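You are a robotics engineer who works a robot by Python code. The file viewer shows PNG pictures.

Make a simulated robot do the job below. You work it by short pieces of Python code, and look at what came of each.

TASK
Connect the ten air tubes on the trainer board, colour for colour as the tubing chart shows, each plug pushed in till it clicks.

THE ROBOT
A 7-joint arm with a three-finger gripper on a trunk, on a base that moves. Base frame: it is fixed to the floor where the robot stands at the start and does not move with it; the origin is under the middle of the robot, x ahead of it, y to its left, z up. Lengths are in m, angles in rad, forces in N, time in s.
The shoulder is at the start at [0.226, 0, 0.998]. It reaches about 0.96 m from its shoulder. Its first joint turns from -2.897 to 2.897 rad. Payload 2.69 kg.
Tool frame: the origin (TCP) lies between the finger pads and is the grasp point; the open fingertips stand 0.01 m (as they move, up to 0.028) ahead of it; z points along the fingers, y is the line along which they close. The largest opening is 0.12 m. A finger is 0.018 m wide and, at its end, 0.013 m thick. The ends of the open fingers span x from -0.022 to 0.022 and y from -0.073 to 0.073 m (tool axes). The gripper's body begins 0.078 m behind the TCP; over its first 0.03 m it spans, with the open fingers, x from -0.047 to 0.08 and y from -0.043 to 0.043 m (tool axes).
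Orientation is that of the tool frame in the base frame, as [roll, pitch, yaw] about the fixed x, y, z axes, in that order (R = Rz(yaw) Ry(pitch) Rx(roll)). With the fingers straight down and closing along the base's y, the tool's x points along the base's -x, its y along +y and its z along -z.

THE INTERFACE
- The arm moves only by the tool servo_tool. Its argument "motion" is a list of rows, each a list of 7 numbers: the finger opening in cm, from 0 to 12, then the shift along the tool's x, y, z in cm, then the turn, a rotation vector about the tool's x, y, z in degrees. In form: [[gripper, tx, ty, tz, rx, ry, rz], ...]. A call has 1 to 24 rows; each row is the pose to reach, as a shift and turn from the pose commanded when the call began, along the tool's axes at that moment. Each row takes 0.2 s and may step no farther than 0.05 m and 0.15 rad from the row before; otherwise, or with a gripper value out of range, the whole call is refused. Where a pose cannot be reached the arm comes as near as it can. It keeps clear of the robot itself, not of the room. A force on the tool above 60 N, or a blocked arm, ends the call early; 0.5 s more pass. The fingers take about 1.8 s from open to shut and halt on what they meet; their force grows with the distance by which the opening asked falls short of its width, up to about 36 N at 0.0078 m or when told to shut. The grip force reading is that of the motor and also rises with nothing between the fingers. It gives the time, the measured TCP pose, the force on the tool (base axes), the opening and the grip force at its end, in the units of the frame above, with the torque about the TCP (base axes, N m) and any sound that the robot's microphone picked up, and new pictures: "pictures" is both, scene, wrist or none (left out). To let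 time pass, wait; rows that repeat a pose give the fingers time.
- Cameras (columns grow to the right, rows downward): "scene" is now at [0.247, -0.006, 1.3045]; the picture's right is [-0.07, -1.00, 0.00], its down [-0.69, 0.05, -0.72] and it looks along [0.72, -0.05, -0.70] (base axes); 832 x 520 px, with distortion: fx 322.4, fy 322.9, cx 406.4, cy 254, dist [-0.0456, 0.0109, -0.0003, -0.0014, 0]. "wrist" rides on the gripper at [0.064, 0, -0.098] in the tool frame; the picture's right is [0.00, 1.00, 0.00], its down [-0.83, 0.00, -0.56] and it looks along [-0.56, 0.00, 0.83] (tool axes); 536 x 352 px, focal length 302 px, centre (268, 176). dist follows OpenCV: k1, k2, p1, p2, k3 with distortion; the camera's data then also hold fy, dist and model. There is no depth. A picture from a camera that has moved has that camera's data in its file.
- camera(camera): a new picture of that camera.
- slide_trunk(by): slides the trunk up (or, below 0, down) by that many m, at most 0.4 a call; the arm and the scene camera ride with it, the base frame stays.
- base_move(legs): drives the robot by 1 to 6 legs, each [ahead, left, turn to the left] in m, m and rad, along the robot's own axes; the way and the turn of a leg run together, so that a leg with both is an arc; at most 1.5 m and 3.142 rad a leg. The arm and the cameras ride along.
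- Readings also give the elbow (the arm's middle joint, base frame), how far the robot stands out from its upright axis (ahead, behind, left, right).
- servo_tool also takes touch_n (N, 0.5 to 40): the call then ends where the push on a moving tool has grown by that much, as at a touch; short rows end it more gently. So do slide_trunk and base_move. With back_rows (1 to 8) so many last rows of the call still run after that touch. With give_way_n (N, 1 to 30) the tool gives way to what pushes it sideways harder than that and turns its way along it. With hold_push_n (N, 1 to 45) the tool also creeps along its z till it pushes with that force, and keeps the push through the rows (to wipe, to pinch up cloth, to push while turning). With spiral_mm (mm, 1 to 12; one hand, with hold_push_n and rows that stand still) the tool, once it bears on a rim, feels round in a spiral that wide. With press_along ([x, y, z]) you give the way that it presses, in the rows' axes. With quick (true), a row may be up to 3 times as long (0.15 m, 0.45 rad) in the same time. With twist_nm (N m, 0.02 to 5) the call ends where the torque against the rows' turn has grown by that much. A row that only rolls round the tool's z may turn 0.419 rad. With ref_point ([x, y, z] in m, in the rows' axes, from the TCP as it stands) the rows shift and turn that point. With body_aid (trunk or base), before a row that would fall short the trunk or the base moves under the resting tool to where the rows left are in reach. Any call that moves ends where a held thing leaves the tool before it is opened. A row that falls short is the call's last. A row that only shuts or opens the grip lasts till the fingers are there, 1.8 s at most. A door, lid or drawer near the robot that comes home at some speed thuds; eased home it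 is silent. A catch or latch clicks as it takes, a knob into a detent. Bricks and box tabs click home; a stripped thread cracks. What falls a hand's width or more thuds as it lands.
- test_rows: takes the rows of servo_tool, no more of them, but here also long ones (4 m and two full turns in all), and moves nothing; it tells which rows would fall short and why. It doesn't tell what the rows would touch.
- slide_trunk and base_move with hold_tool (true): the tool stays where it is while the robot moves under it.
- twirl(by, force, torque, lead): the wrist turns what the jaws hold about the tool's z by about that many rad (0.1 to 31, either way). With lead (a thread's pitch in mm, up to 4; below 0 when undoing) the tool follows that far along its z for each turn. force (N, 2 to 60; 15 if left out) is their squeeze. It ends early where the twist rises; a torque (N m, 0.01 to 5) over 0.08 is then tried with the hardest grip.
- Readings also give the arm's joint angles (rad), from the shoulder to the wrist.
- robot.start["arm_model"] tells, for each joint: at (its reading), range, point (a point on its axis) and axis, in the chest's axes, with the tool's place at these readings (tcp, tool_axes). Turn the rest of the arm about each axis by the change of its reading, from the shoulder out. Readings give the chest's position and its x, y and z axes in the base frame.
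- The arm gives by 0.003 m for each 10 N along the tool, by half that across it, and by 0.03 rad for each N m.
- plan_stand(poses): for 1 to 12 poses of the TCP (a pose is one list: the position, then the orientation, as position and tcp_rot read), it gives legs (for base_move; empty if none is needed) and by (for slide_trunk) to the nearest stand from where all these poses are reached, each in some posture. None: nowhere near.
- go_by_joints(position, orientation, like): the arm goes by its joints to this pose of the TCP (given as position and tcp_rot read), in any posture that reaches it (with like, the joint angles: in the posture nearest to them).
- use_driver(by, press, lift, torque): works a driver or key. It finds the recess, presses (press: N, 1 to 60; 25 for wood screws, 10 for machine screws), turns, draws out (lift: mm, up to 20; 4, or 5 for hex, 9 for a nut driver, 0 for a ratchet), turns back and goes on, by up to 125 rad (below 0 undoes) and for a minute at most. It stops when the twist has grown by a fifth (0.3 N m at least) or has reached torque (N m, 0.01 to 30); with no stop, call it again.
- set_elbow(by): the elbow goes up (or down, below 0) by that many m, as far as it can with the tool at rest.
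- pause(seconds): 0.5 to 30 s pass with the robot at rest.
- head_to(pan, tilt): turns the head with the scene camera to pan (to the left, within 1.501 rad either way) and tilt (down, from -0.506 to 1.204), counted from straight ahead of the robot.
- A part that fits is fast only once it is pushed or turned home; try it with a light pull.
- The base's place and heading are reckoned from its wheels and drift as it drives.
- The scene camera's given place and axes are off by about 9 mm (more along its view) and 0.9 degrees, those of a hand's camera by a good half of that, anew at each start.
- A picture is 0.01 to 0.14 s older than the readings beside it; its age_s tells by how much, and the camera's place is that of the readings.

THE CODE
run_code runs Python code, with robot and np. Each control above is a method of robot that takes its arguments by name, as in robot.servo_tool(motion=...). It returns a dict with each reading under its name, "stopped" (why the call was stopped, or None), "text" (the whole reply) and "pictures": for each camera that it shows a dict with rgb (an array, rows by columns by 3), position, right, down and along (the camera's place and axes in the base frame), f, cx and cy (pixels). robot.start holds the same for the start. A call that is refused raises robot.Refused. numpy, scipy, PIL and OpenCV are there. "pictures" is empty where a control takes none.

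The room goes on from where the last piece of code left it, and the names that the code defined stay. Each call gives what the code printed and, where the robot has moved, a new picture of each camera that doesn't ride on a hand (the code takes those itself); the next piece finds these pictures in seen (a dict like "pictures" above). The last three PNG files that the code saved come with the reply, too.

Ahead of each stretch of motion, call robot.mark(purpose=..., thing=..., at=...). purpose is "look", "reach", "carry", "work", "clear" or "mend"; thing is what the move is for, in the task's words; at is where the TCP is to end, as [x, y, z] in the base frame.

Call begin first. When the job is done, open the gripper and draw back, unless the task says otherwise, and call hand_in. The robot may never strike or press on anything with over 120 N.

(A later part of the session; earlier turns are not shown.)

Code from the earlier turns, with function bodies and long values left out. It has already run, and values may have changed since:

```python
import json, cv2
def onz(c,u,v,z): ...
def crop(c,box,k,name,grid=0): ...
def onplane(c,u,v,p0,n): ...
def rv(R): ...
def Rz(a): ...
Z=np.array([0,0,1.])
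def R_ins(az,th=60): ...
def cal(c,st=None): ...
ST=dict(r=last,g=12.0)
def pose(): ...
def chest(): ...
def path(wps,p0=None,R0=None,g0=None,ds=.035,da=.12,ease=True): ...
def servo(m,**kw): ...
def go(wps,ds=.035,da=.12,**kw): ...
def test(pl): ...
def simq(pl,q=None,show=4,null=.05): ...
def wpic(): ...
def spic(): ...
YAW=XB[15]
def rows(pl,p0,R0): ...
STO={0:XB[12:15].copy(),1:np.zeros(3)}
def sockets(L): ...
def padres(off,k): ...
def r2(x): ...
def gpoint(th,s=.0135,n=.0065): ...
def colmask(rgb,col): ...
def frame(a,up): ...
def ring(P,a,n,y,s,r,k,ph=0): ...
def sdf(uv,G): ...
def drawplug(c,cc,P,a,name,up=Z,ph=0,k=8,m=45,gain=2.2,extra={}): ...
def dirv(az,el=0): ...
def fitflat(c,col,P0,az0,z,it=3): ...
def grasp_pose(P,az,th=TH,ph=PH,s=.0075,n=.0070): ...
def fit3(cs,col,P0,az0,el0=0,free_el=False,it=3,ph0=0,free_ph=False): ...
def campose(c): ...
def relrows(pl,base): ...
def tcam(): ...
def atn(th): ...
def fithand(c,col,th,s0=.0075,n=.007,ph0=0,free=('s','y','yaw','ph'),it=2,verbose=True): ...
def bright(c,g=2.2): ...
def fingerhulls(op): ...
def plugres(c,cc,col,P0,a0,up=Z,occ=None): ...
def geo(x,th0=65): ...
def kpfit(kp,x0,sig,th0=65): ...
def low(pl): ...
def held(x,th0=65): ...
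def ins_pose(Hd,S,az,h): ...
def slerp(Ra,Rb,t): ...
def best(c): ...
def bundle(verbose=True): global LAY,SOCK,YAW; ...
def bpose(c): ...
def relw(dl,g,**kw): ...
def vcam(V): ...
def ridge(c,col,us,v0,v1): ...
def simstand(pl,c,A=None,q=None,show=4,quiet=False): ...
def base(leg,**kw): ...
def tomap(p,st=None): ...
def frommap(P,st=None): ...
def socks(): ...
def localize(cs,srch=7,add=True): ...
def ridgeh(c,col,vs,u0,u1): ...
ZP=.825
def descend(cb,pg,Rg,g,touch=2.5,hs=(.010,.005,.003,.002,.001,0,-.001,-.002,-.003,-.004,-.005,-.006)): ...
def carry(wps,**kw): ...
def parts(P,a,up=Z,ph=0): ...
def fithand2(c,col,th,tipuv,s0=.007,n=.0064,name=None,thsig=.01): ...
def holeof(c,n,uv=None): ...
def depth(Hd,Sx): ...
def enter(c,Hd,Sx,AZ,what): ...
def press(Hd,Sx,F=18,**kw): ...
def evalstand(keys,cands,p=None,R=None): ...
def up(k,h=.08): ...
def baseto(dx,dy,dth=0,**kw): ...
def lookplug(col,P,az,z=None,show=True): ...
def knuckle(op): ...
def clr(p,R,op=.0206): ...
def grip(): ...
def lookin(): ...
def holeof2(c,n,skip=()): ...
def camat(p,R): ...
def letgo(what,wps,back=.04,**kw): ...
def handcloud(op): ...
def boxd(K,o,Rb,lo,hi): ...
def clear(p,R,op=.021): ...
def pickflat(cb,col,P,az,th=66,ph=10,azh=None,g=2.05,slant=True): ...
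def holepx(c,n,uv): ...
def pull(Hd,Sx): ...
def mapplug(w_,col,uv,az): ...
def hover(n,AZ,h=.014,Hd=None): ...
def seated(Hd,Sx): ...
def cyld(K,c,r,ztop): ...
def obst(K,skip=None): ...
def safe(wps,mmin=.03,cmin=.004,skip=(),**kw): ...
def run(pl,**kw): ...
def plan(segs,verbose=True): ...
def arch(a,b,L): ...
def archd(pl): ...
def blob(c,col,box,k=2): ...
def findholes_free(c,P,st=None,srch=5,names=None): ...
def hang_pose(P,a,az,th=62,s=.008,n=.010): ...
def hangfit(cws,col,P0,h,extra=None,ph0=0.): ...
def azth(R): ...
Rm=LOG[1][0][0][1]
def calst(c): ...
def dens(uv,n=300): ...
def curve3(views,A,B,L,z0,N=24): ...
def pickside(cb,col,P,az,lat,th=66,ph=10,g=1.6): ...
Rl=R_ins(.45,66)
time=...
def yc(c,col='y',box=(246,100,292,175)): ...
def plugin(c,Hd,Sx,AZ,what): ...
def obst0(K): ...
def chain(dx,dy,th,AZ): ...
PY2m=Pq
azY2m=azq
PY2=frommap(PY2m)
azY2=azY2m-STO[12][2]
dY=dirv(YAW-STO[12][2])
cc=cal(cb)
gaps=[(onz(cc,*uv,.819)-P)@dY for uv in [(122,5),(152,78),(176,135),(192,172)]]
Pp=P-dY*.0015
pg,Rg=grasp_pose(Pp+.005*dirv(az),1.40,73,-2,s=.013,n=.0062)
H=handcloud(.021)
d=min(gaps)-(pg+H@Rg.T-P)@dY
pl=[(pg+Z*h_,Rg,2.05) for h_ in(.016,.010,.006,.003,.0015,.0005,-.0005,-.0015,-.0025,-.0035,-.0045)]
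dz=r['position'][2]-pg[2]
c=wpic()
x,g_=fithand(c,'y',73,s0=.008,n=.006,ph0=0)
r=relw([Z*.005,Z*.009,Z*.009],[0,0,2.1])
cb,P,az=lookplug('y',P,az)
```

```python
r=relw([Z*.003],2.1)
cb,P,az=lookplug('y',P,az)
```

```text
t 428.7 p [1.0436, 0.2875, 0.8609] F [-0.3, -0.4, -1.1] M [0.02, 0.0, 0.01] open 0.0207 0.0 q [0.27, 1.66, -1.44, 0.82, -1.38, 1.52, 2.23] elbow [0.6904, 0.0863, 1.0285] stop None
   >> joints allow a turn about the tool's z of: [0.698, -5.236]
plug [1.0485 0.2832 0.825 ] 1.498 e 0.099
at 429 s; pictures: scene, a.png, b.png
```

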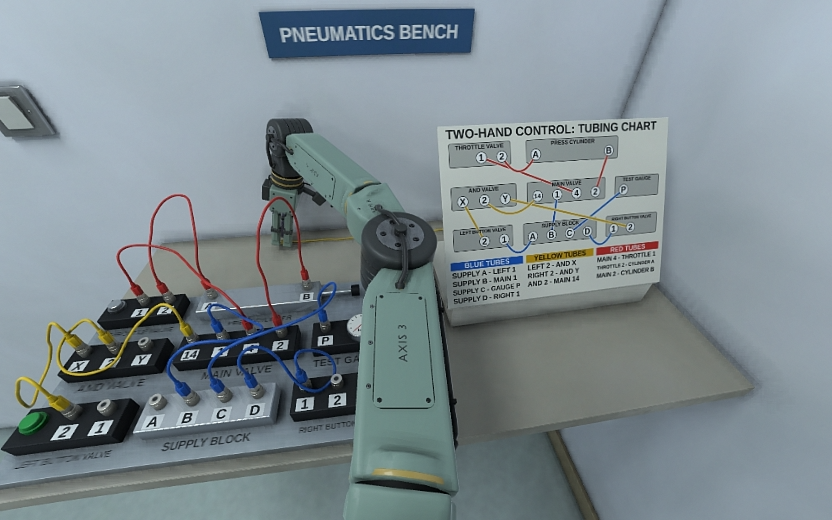

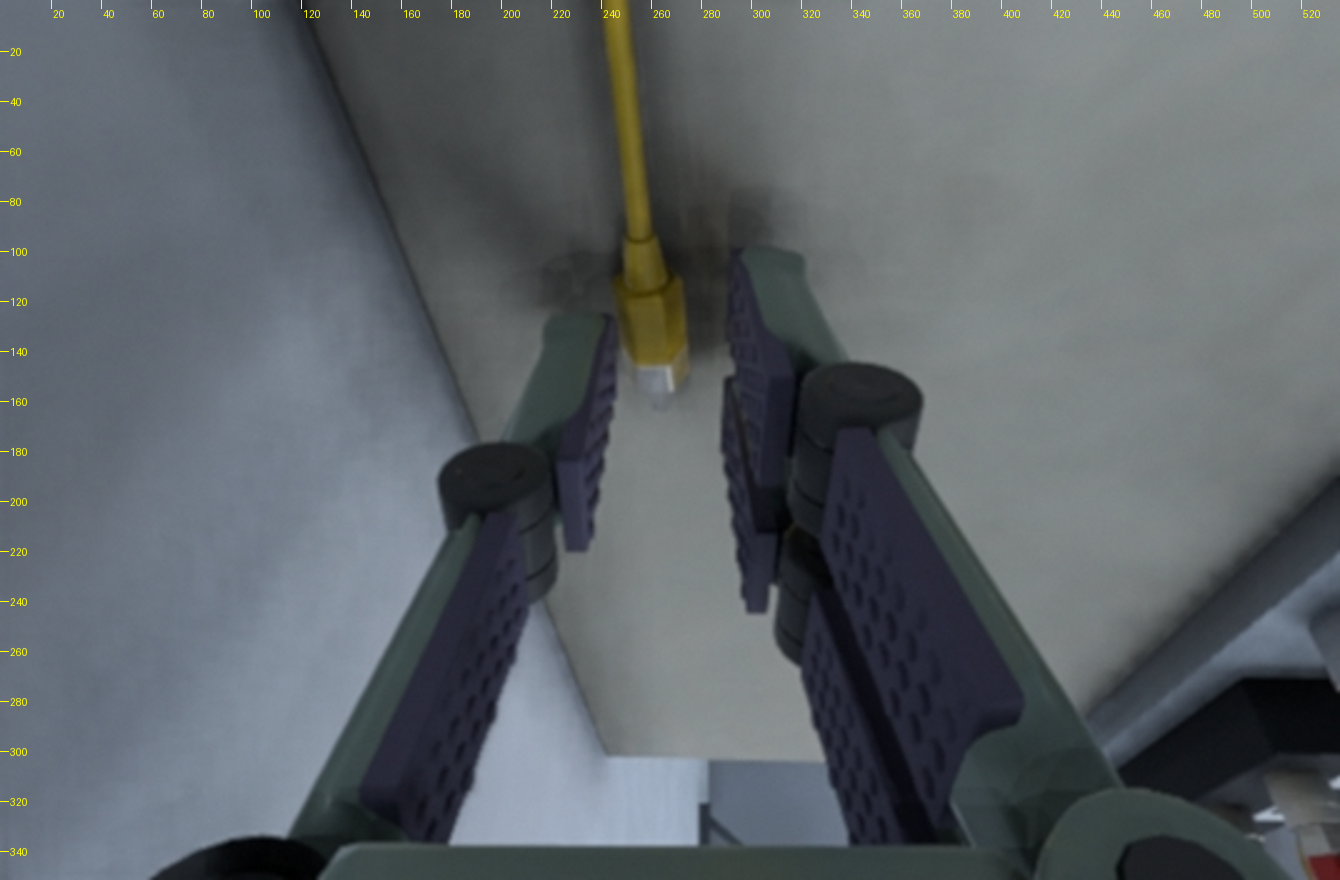

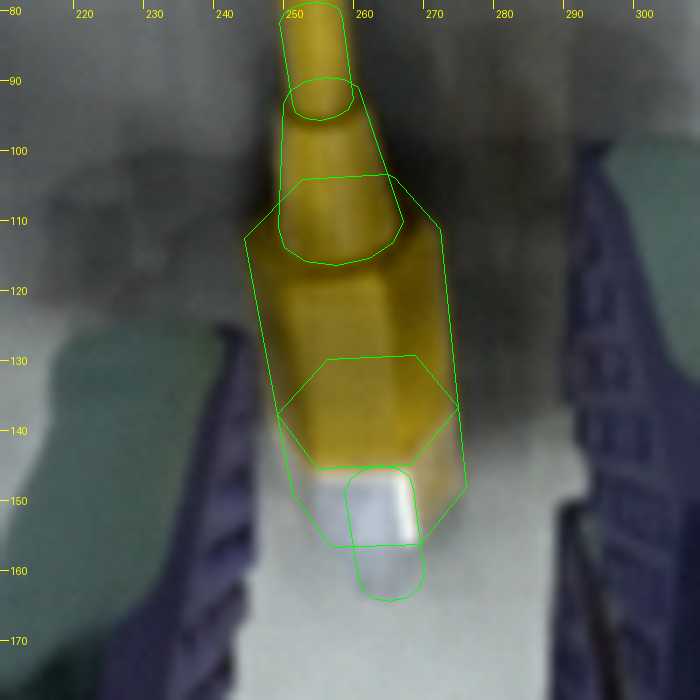

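```python
H=handcloud(.0207);zlow=(pg+Z*.0003+H@Rg.T)[:,2].min();print(zlow)
def sweep_pose(Pc,azh,th,ph,lift=.001,s=.013):
    p_,R_=grasp_pose(Pc,azh,th,ph,s=s,n=.0065);p_[2]+=zlow+lift-(p_+H@R_.T)[:,2].min();return p_,R_
d=dirv(1.48);C0=P+.005*d-dY*.0012
pl=[(sweep_pose(C0,1.40,73,-2,l)[0],sweep_pose(C0,1.40,73,-2)[1],2.1) for l in(.006,.003,.0012)]
for t in np.linspace(0,1,11)[1:]:
    u=t*t*(3-2*t);w=max(0,(u-.12)/.88)
    pl.append((*sweep_pose(C0-dY*.055*u,1.40-.03*w,73-6*w,-2+12*w),2.1))
W1=P+dY*.0495
print([round(float(((W1-(p_+H@R_.T))@dY)[H[:,2]>-.14].min()),4) for p_,R_,g in pl],[round(float(((W1-(p_-R_[:,2]*.28))@dY)-.045),4) for p_,R_,g in pl])
m,E,Qs=simstand(pl,chest()[0],quiet=True);print(m,E,archd(pl))
robot.mark(purpose='mend',thing='third yellow tube, away from the wall',at=pl[-1][0].tolist())
r=servo(rows(pl,*campose(cb)),touch_n=4)
cb,P,az=lookplug('y',P-dY*.052,1.45)
```

```text
0.8182888736244781
[0.0105, 0.0105, 0.0105, 0.012, 0.0162, 0.0197, 0.0235, 0.0263, 0.0288, 0.0313, 0.0334, 0.0349, 0.0354] [0.0214, 0.0214, 0.0214, 0.0229, 0.0271, 0.0271, 0.0258, 0.0246, 0.0237, 0.0229, 0.0225, 0.0222, 0.0222]
0.4264057949602531 7.436879941138582e-06 {'T2-CA': 0.151, 'T1-M4': 0.213, 'CB-M2': 0.11, 'A2-M14': 0.236}
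t 431.4 p [1.0216, 0.2895, 0.8533] F [-0.3, -1.4, 0.0] M [0.01, 0.0, 0.02] open 0.0207 0.0 q [0.32, 1.63, -1.41, 0.88, -1.32, 1.55, 2.28] elbow [0.6914, 0.0711, 1.0182] stop stopped in row 10: the force on the tool changed by as much as was asked; the commanded pose now lies on the row's line, as far along as the tool got
   >> joints allow a turn about the tool's z of: [0.698, -5.236]
   >> stopped in row 10: the force on the tool changed by as much as was asked; the commanded pose now lies on the row's line, as far along as the tool got
plug [1.0021 0.2899 0.825 ] 0.63 e 0.24
at 431 s; pictures: scene, a.png, b.png
```

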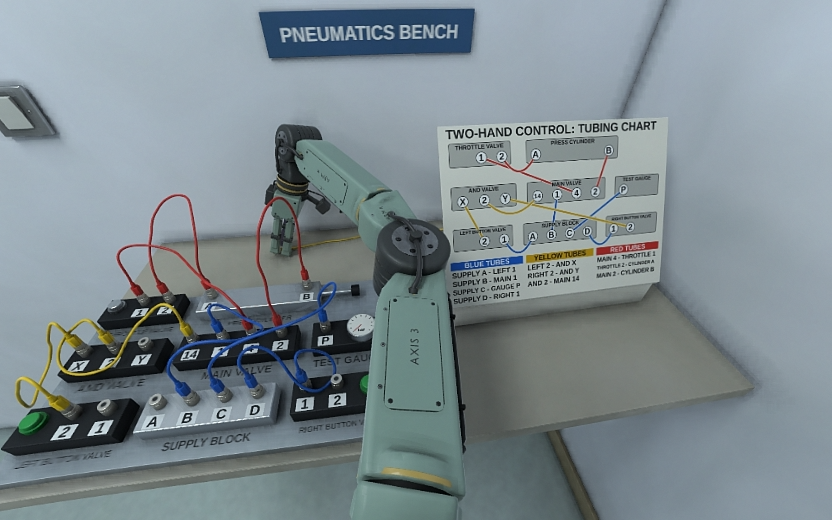

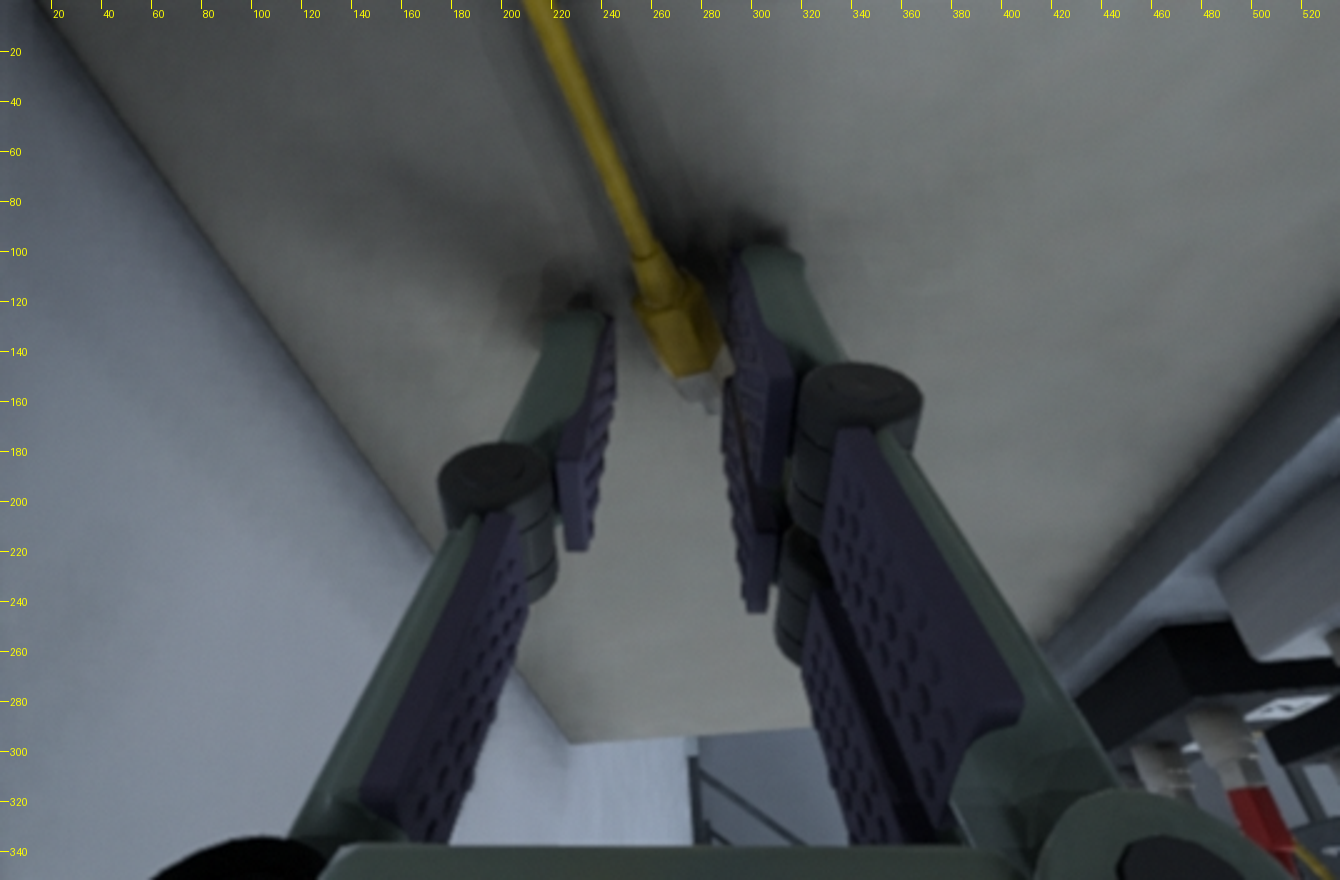

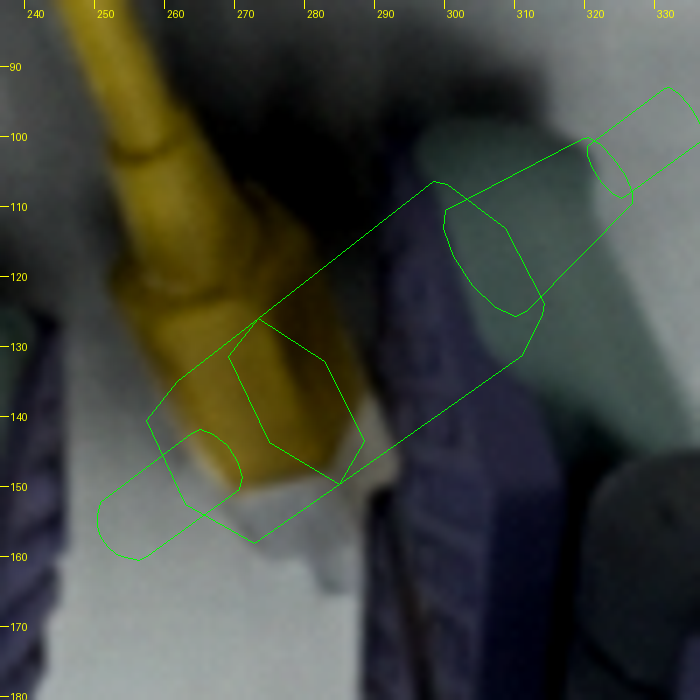

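```python
cc=cal(cb);Pq=onz(cc,265.5,116,ZP);cb,P,az=lookplug('y',Pq,1.7)
p,R=pose();print('gap',(W1-P)@dY,'lowest',(p+H@R.T)[:,2].min(),azth(R),(p-pl[7][0]).round(4),(p-pl[8][0]).round(4))
```

```text
plug [1.0203 0.2841 0.825 ] 1.702 e 0.067
gap 0.07761944622952607 lowest 0.8200909347536642 z[ 0.01  0.35 -0.94] x[-0.2  -0.92 -0.34] [0.     0.0002 0.0009] [0.0073 0.0001 0.0011]
at 431 s; pictures: a.png, b.png
```

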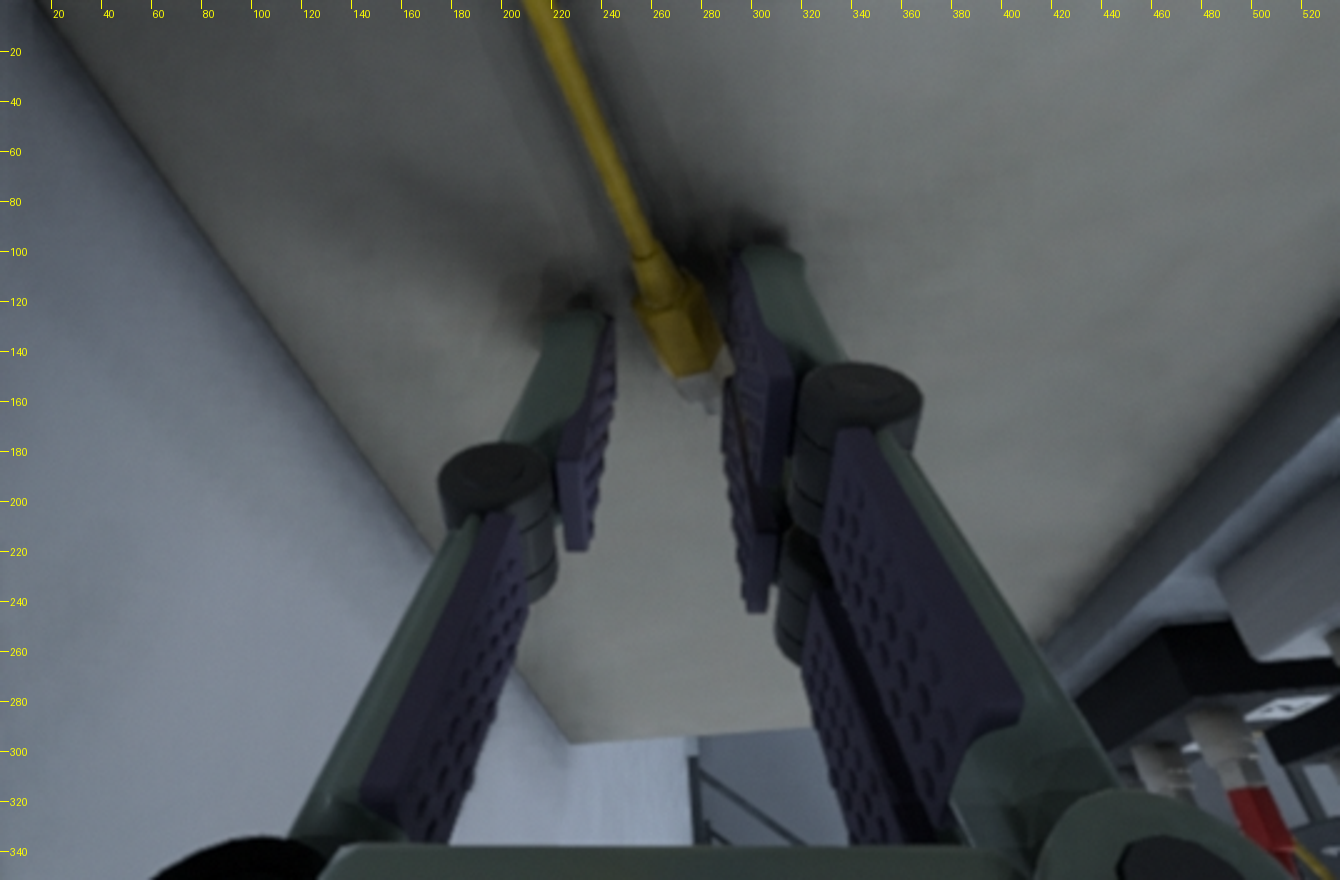

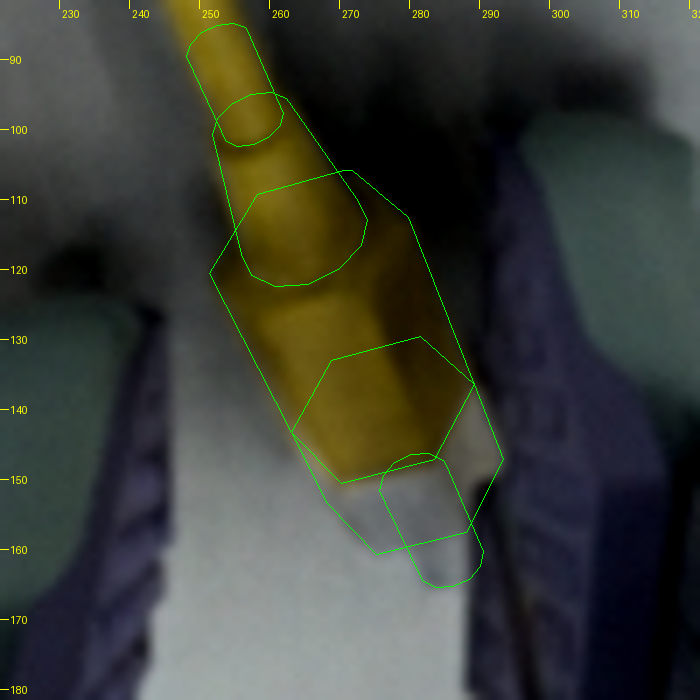

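```python
def low_pose(P,azh,th,ph,lift=0.,s=.008,op=.0207):
    p_,R_=grasp_pose(P,azh,th,ph,s=s,n=.0062);p_[2]+=zlow+lift-(p_+handcloud(op)@R_.T)[:,2].min();return p_,R_
Cq=P+.010*dirv(az);azh=1.58
pa,Ra=low_pose(Cq,azh,86,1,s=.018);p,R=campose(cb)
print((pa-p).round(4),((W1-(pa+H@Ra.T))@dY).min())
pl=path([(pa+Z*.003,Ra,2.07)],p,R,2.07,ds=.01,da=.09,ease=False)+[(pa+Z*h_,Ra,2.07) for h_ in(.0015,.0005,-.0005,-.0015,-.0025,-.0035)]
robot.mark(purpose='mend',thing='third yellow tube, away from the wall',at=pa.tolist())
r=servo(rows(pl,p,R),touch_n=2.5);dz=r['position'][2]-pa[2];print('dz',dz)
c=wpic();crop(bright(c,1.6),(218,90,318,200),7,'b.png',10)
if r['stopped'] and abs(dz)<.002: c=grip()
```

```text
[-0.0024  0.0067 -0.0059] 0.012267309083180477
t 433.5 p [1.0202, 0.2959, 0.8481] F [0.2, -0.4, 0.3] M [-0.01, -0.02, -0.01] open 0.0207 0.1 q [0.16, 1.7, -1.54, 0.76, -1.43, 1.67, 2.1] elbow [0.6971, 0.1294, 1.0409] stop stopped in row 8: the force on the tool changed by as much as was asked; the commanded pose now lies on the row's line, as far along as the tool got
   >> joints allow a turn about the tool's z of: [0.873, -5.061]
   >> stopped in row 8: the force on the tool changed by as much as was asked; the commanded pose now lies on the row's line, as far along as the tool got
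dz 0.0005298108334026441
t 434.2 p [1.0202, 0.2959, 0.848] F [-0.3, 0.5, 0.2] M [0.02, 0.0, -0.03] open 0.0139 30.4 q [0.16, 1.7, -1.54, 0.76, -1.43, 1.67, 2.1] elbow [0.6971, 0.1294, 1.0409] stop None
   >> mean force: [-0.08, -0.04, -0.06]
   >> joints allow a turn about the tool's z of: [0.873, -5.061]
at 434 s; pictures: scene, b.png, c.png
```

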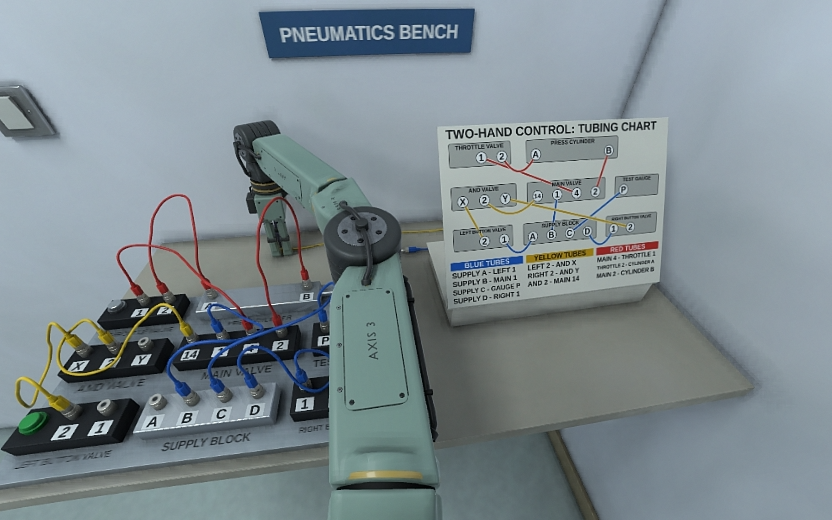

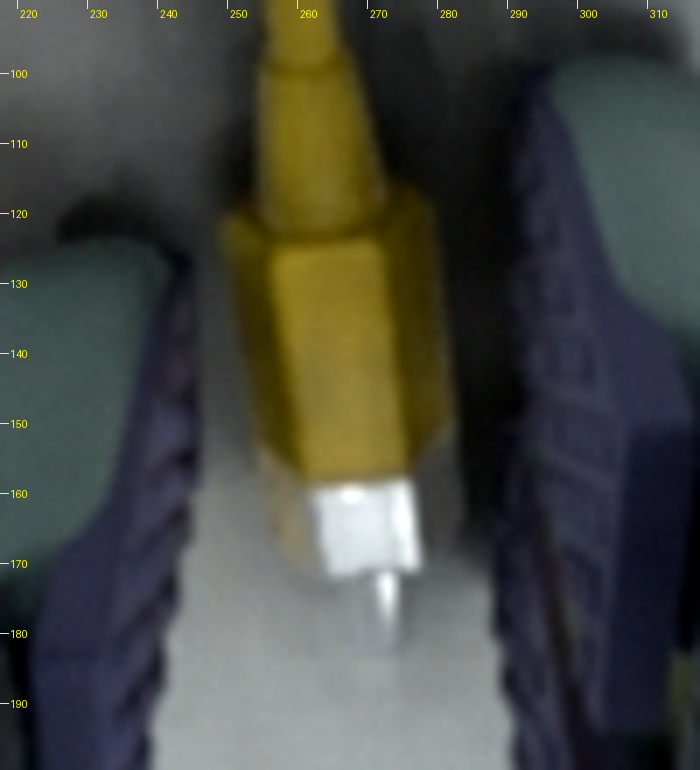

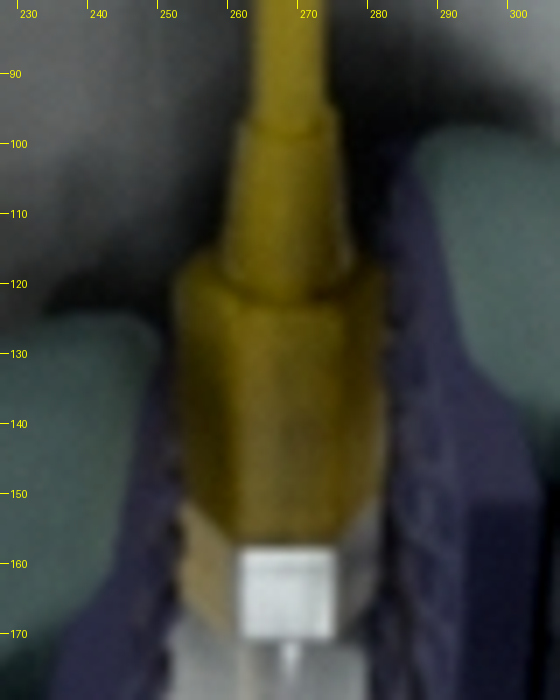

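```python
p,R=pose();dl=-dY*.055+np.array([0,-.02,0])
robot.mark(purpose='mend',thing='third yellow tube, away from the wall',at=(p+dl).tolist())
r=relw([Z*.003+dl*.05,Z*.005+dl*.35,Z*.005+dl*.75,Z*.002+dl,Z*.0005+dl,Z*.0005+dl],[0,0,0,0,0,2.05])
p,R=pose();Pq=p+R@gpoint(86,.008,.0062);Pq[2]=ZP
cb,P,az=lookplug('y',Pq,1.58);print((W1-P)@dY)
```

```text
t 435.7 p [0.9648, 0.2824, 0.8497] F [-0.5, 0.4, 0.5] M [0.01, 0.01, -0.03] open 0.0202 0.1 q [0.37, 1.71, -1.52, 1.17, -1.4, 1.64, 2.3] elbow [0.6796, 0.053, 1.0415] stop None
   >> joints allow a turn about the tool's z of: [0.698, -5.236]
plug [0.9658 0.272  0.825 ] 1.739 e 0.064
0.13051410329343796
at 436 s; pictures: scene, a.png, b.png
```

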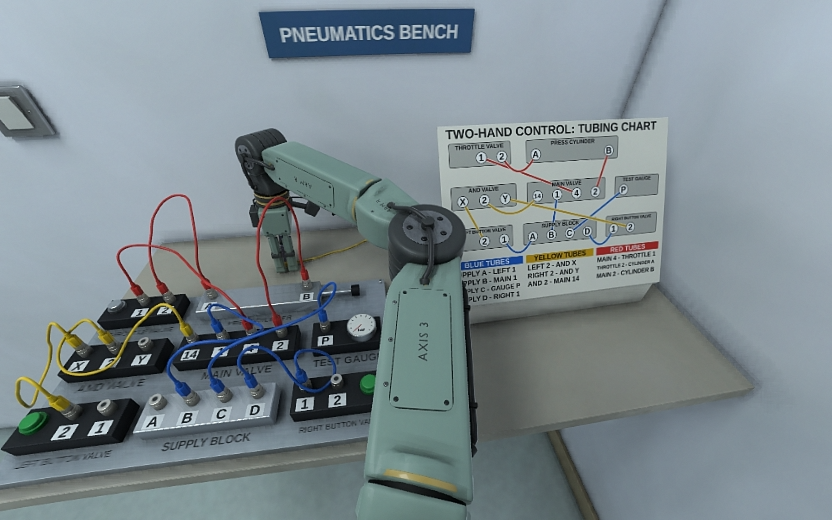

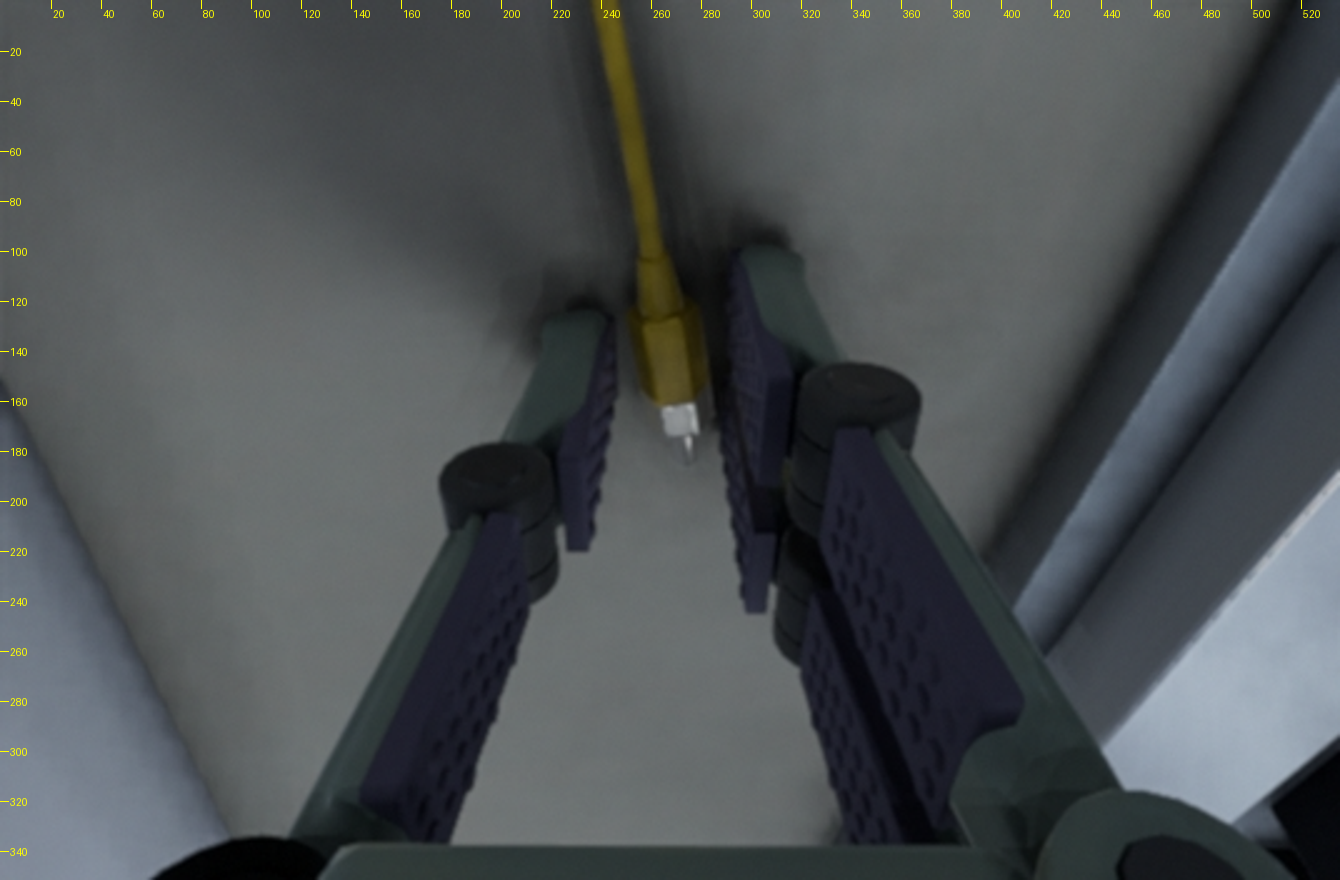

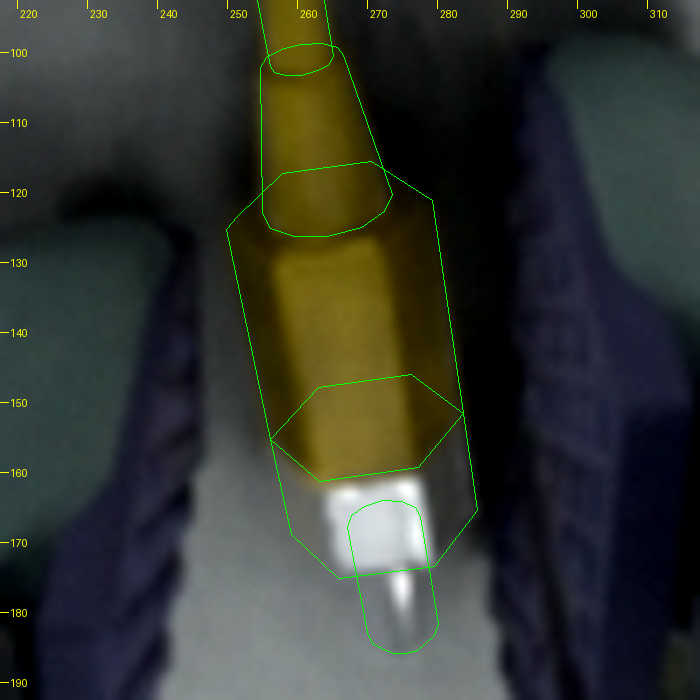

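```python
def regrip(cb,col,P,az,azh,th0,ph0,azh0,th=67,ph=10):
    Cq=P+.005*dirv(az);pg,Rg=grasp_pose(Cq,azh,th,ph,s=.013,n=.0067);p,R=campose(cb)
    n=int(np.ceil(np.linalg.norm(rv(Rg@R.T))/.11));pl=[]
    for t in np.linspace(0,1,n+1)[1:]:
        pl.append((*low_pose(Cq,azh0+(azh-azh0)*t,th0+(th-th0)*t,ph0+(ph-ph0)*t,lift=.0045,s=.013),2.05))
    pl+=[(pg+Z*h_,Rg,2.05) for h_ in(.003,.0015,.0005,-.0005,-.0015,-.0025,-.0035,-.0045,-.0055)]
    m,E,Qs=simstand(pl,chest()[0],quiet=True);print('m',m,E,clear(pg,Rg)['wall'],clear(pg,Rg)['chart']);assert m>.03
    r=servo(rows(pl,p,R),touch_n=2.5);dz=r['position'][2]-pg[2];print('touch dz',round(dz,4))
    c=wpic();x,g_=fithand(c,col,th,s0=.008,n=.0066,ph0=-.15);crop(bright(c,1.6),(218,80,318,180),7,'b.png',10)
    if not r['stopped'] or abs(dz)>.0015 or not .0055<x['s']<.0105 or abs(x['y'])>.0045: raise RuntimeError('look first')
    return grip()
robot.mark(purpose='reach',thing='third yellow tube (RIGHT 2 - AND Y)',at=grasp_pose(P,1.66,67,10,s=.008,n=.0067)[0].tolist())
c=regrip(cb,'y',P,az,1.66,86,1,1.58)
```

```text
m 0.29931296478276304 8.975591960675695e-06 0.0143 0.1989
t 438.4 p [0.9702, 0.2714, 0.8521] F [0.1, 0.0, 1.0] M [-0.01, -0.04, 0.01] open 0.0209 0.1 q [0.37, 1.61, -1.4, 0.92, -1.2, 1.72, 2.06] elbow [0.6836, 0.0537, 1.0091] stop stopped in row 11: the force on the tool changed by as much as was asked; the commanded pose now lies on the row's line, as far along as the tool got
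   >> joints allow a turn about the tool's z of: [1.047, -5.061]
   >> stopped in row 11: the force on the tool changed by as much as was asked; the commanded pose now lies on the row's line, as far along as the tool got
touch dz -0.0001
{'s': 8.908, 'y': -0.712, 'yaw': 3.562, 'ph': -13.712, 'n': 6.6, 'th': 67.005, 'e': 0.085}
t 439.4 p [0.9701, 0.2715, 0.8526] F [0.1, 0.9, 1.1] M [0.0, 0.07, 0.03] open 0.0133 36.2 q [0.37, 1.61, -1.4, 0.92, -1.2, 1.72, 2.06] elbow [0.6836, 0.0537, 1.0091] stop None
   >> mean force: [-0.07, 0.13, 0.5]
   >> joints allow a turn about the tool's z of: [1.047, -5.061]
at 439 s; pictures: scene, b.png, c.png
```

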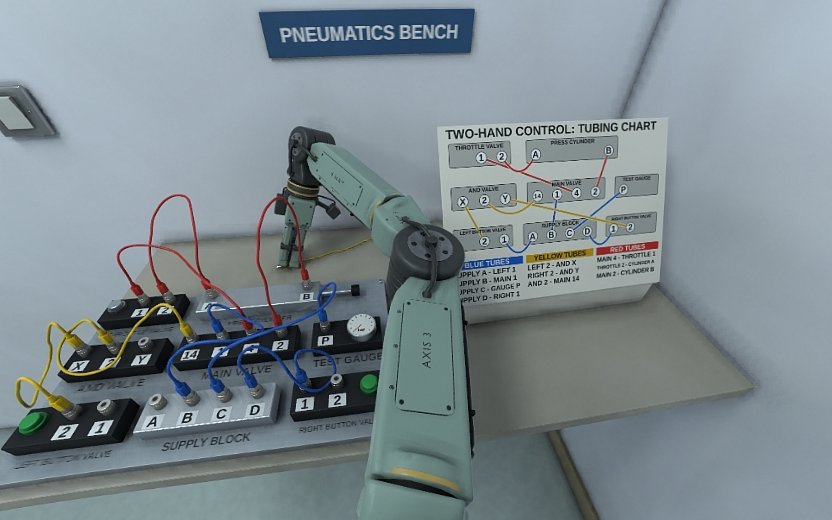

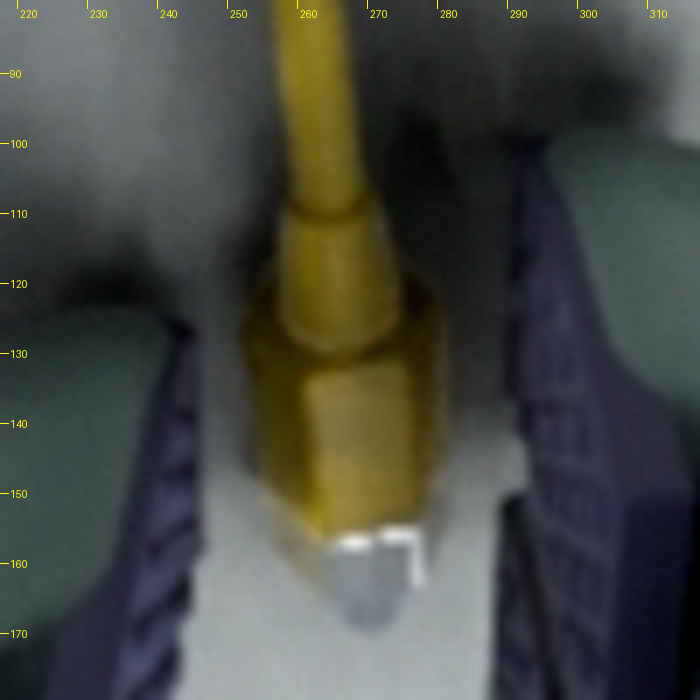

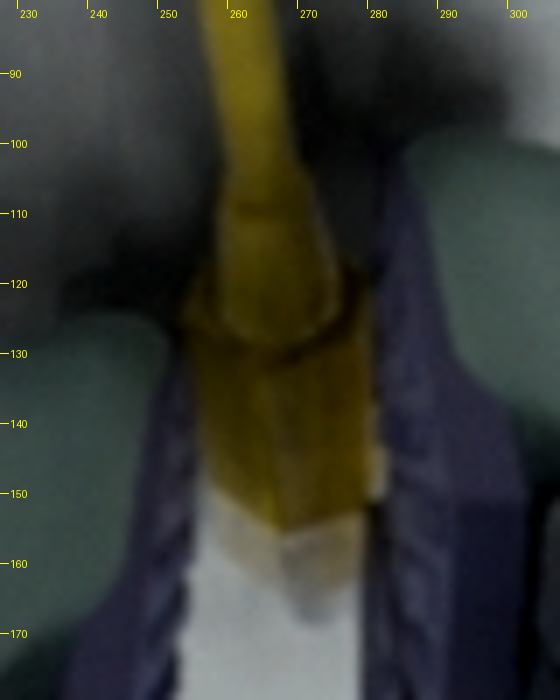

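```python
p,R=pose()
pl=safe([(p+Z*.05,R,0),((.98,.255,1.04),slerp(R,Rl,.2),0),((.98,.21,1.18),slerp(R,Rl,.55),0),((.92,.135,1.25),slerp(R,Rl,.88),0),((.85,.10,1.27),Rl,0)],cmin=-.002,da=.135,mmin=0)
print(archd(pl));r=test(pl)
robot.mark(purpose='carry',thing='third yellow tube, to RIGHT 2',at=hover('R2',YAW)[0].tolist())
if 'every row is in reach' in r['text']:
    run(pl);s_=spic();crop(bright(s_,1.3),(220,20,520,330),3.5,'a.png',20)
```

```text
rows 22 margin 0.07 err 0.0 elb [ 0.5  -0.14  1.02] [0.68 0.08 1.18] q [ 1.1   1.73 -0.6   1.74 -1.49  1.36  0.28] 
   hand {'wall': 0.0135, 'table': 0.0178} arm {'chart': 0.045, 'wall': 0.077}
{'T2-CA': 0.139, 'T1-M4': 0.185, 'CB-M2': 0.098, 'A2-M14': 0.215}
every row is in reach
t 444.5 p [0.8497, 0.1023, 1.2692] F [-0.4, 0.3, -0.4] M [0.01, 0.01, 0.01] open 0.0128 35.9 q [1.09, 1.73, -0.6, 1.75, -1.5, 1.37, 0.29] elbow [0.4979, -0.1405, 1.0766] stop None
   >> joints allow a turn about the tool's z of: [2.793, -3.142]
at 445 s; pictures: scene, a.png
```

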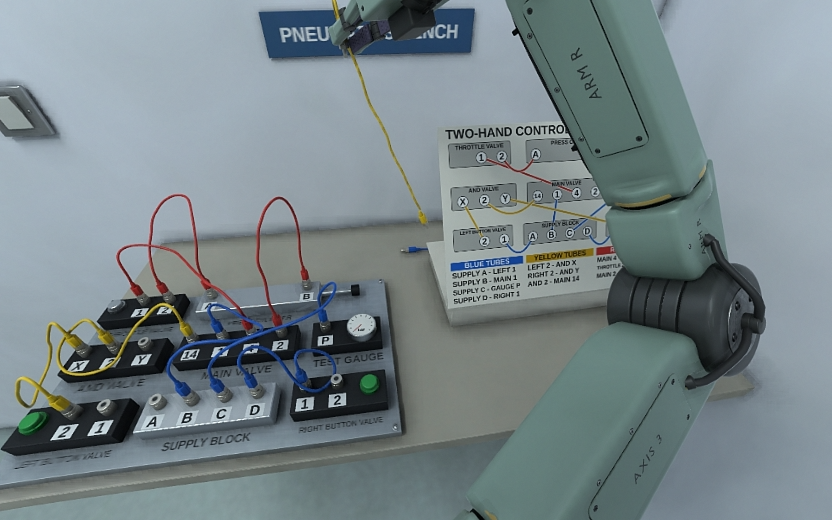

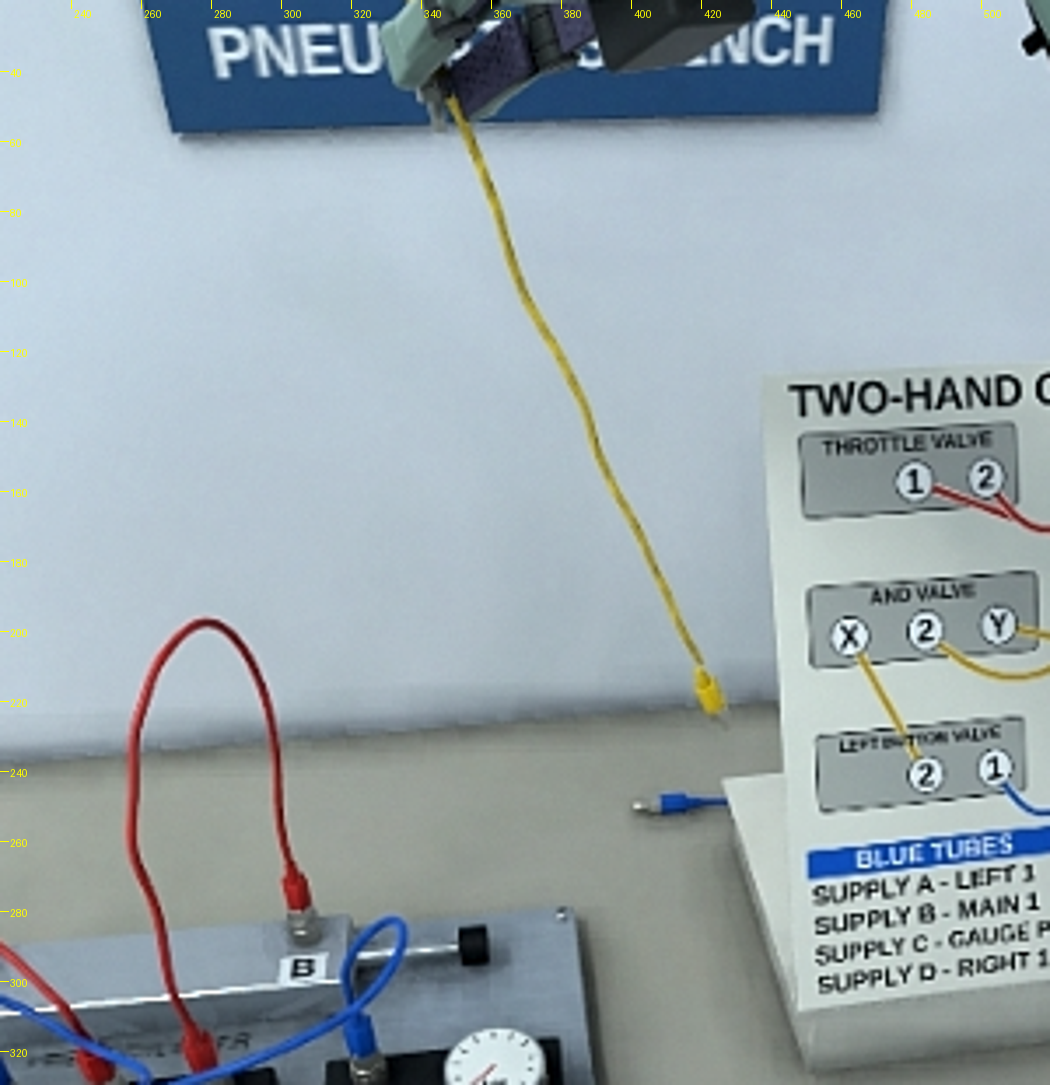

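```python
def tailpx(c,col='y',box=(280,170,440,300)):
    m=colmask(c['rgb'],col)[box[1]:box[3],box[0]:box[2]]/(c['rgb'].max(2)[box[1]:box[3],box[0]:box[2]]+12.)
    m=cv2.erode((m>.35).astype(np.uint8),np.ones((4,4),np.uint8));vv,uu=np.nonzero(m)
    return (round(uu.mean()+box[0]),round(vv.mean()+box[1])) if len(uu) else None
import cv2
out=[]
for i in range(12):
    c_=spic();out.append(tailpx(c_));time.sleep(.12)
print(out)
```

```text
[(405, 236), (402, 224), (366, 220), (326, 221), (312, 230), (337, 249), (383, 248), (406, 237), (399, 227), (364, 222), (332, 220), (314, 229)]
at 450 s; pictures: none, as the robot has not moved
```

```python
r=robot.pause(seconds=8);ST['r']=r
out=[]
for i in range(8):
    c_=spic();out.append(tailpx(c_));time.sleep(.08)
print(out)
```

```text
[(330, 228), (355, 247), (390, 260), (406, 258), (394, 250), (364, 231), (340, 215), (319, 205)]
at 463 s; pictures: scene
```

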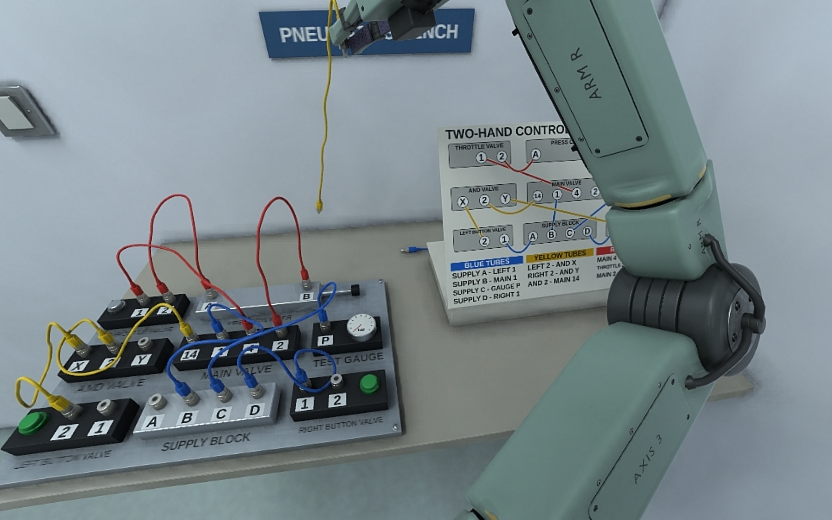

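```python
cs=cal(spic());p,R=pose()
Xr=onplane(cs,362,236,p+dirv(.45)*.06,dirv(0));print('rest of plug body',Xr,p)
AZ=YAW;p1,R1=hover('R2',AZ);ST['skip']=('R2',)
Rl2=R_ins(.35,60)
plan([('arm',[((.86,.065,1.185),Rl2)]),('base',-.2,-.02),('base',-.1,-.11),('arm',[((.46,.01,1.20),R_ins(.1,55)),((.43,.08,1.20),R_ins(-.15,52)),((.455,.125,1.10),R_ins(-.35,55)),((.52,.145,1.02),R_ins(-.3,60)),((.57,.175,.96),R1),(p1,R1),(p1-Z*.024,R1)]),
 ('arm',[(p1+[-.05,0,0],R1),((.47,.19,.82),R_ins(-.22,62)),((.46,.18,.65),R_ins(-.22,62)),((.50,.165,.615),R_ins(-.22,62))]),
 ('arm',[((.47,.18,.70),R_ins(-.22,62)),((.49,.22,.92),R_ins(-.3,62)),((.57,.28,1.12),R_ins(-.1,62)),((.64,.42,1.10),R_ins(.1,62)),((.70,.48,.99),R_ins(.15,62)),hover('Y',.15)])])
print(clear(np.array([.86,.065,1.185]),Rl2)['chart'])
```

```text
rest of plug body [0.9038 0.1145 0.9154] [0.8498 0.1022 1.2691]
  arm m 0.45 j 2 E 0.0 q [ 1.19  1.64 -0.72  1.86 -1.56  1.36  0.32] elb [ 0.47 -0.16  1.04] zmin 1.04 hand {} arm {}
  base m 0.53 j 2 E 0 q [ 1.19  1.64 -0.72  1.86 -1.56  1.36  0.32] elb [ 0.27 -0.18  1.04] zmin 1.04 hand {} arm {}
  base m 0.53 j 2 E 0 q [ 1.19  1.64 -0.72  1.86 -1.56  1.36  0.32] elb [ 0.17 -0.29  1.04] zmin 1.04 hand {} arm {}
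  arm m 0.0 j 2 E 0.0002 q [ 0.59  1.82 -1.67  2.23 -2.59  1.5   1.87] elb [ 0.34 -0.14  1.07] zmin 1.05 hand {'button': 0.009, 'blocks': 0.009, 'sock': 0.017, 'plugs': 0.016} arm {}
  arm m 0.0 j 5 E 0.0002 q [ 0.21  1.59 -2.43  2.16 -2.86  1.71  2.52] elb [ 0.4  -0.04  0.97] zmin 0.97 hand {'button': 0.018} arm {}
  arm m 0.02 j 5 E 0.0 q [-0.15  1.71 -1.68  1.23 -2.54  1.14  1.51] elb [0.4  0.11 1.04] zmin 0.98 hand {'sock': 0.019} arm {}
0.0612
at 467 s; pictures: none, as the robot has not moved
```

```python
robot.mark(purpose='carry',thing='third yellow tube, to RIGHT 2',at=p1.tolist())
run(safe([((.865,.06,1.17),Rl2,0)],ds=.025))
s1=spic();crop(bright(s1,1.3),(300,150,480,330),5,'a.png',20)
```

```text
rows 7 margin 0.45 err 0.0 elb [ 0.47 -0.16  1.03] [ 0.5  -0.14  1.07] q [ 1.21  1.61 -0.74  1.88 -1.57  1.34  0.31] 
   hand {} arm {}
t 468.9 p [0.867, 0.0623, 1.1711] F [0.6, 0.1, -0.3] M [-0.01, 0.0, -0.02] open 0.0128 35.9 q [1.19, 1.6, -0.73, 1.88, -1.59, 1.36, 0.31] elbow [0.4737, -0.159, 1.0307] stop None
   >> joints allow a turn about the tool's z of: [2.618, -3.316]
at 469 s; pictures: scene, a.png
```

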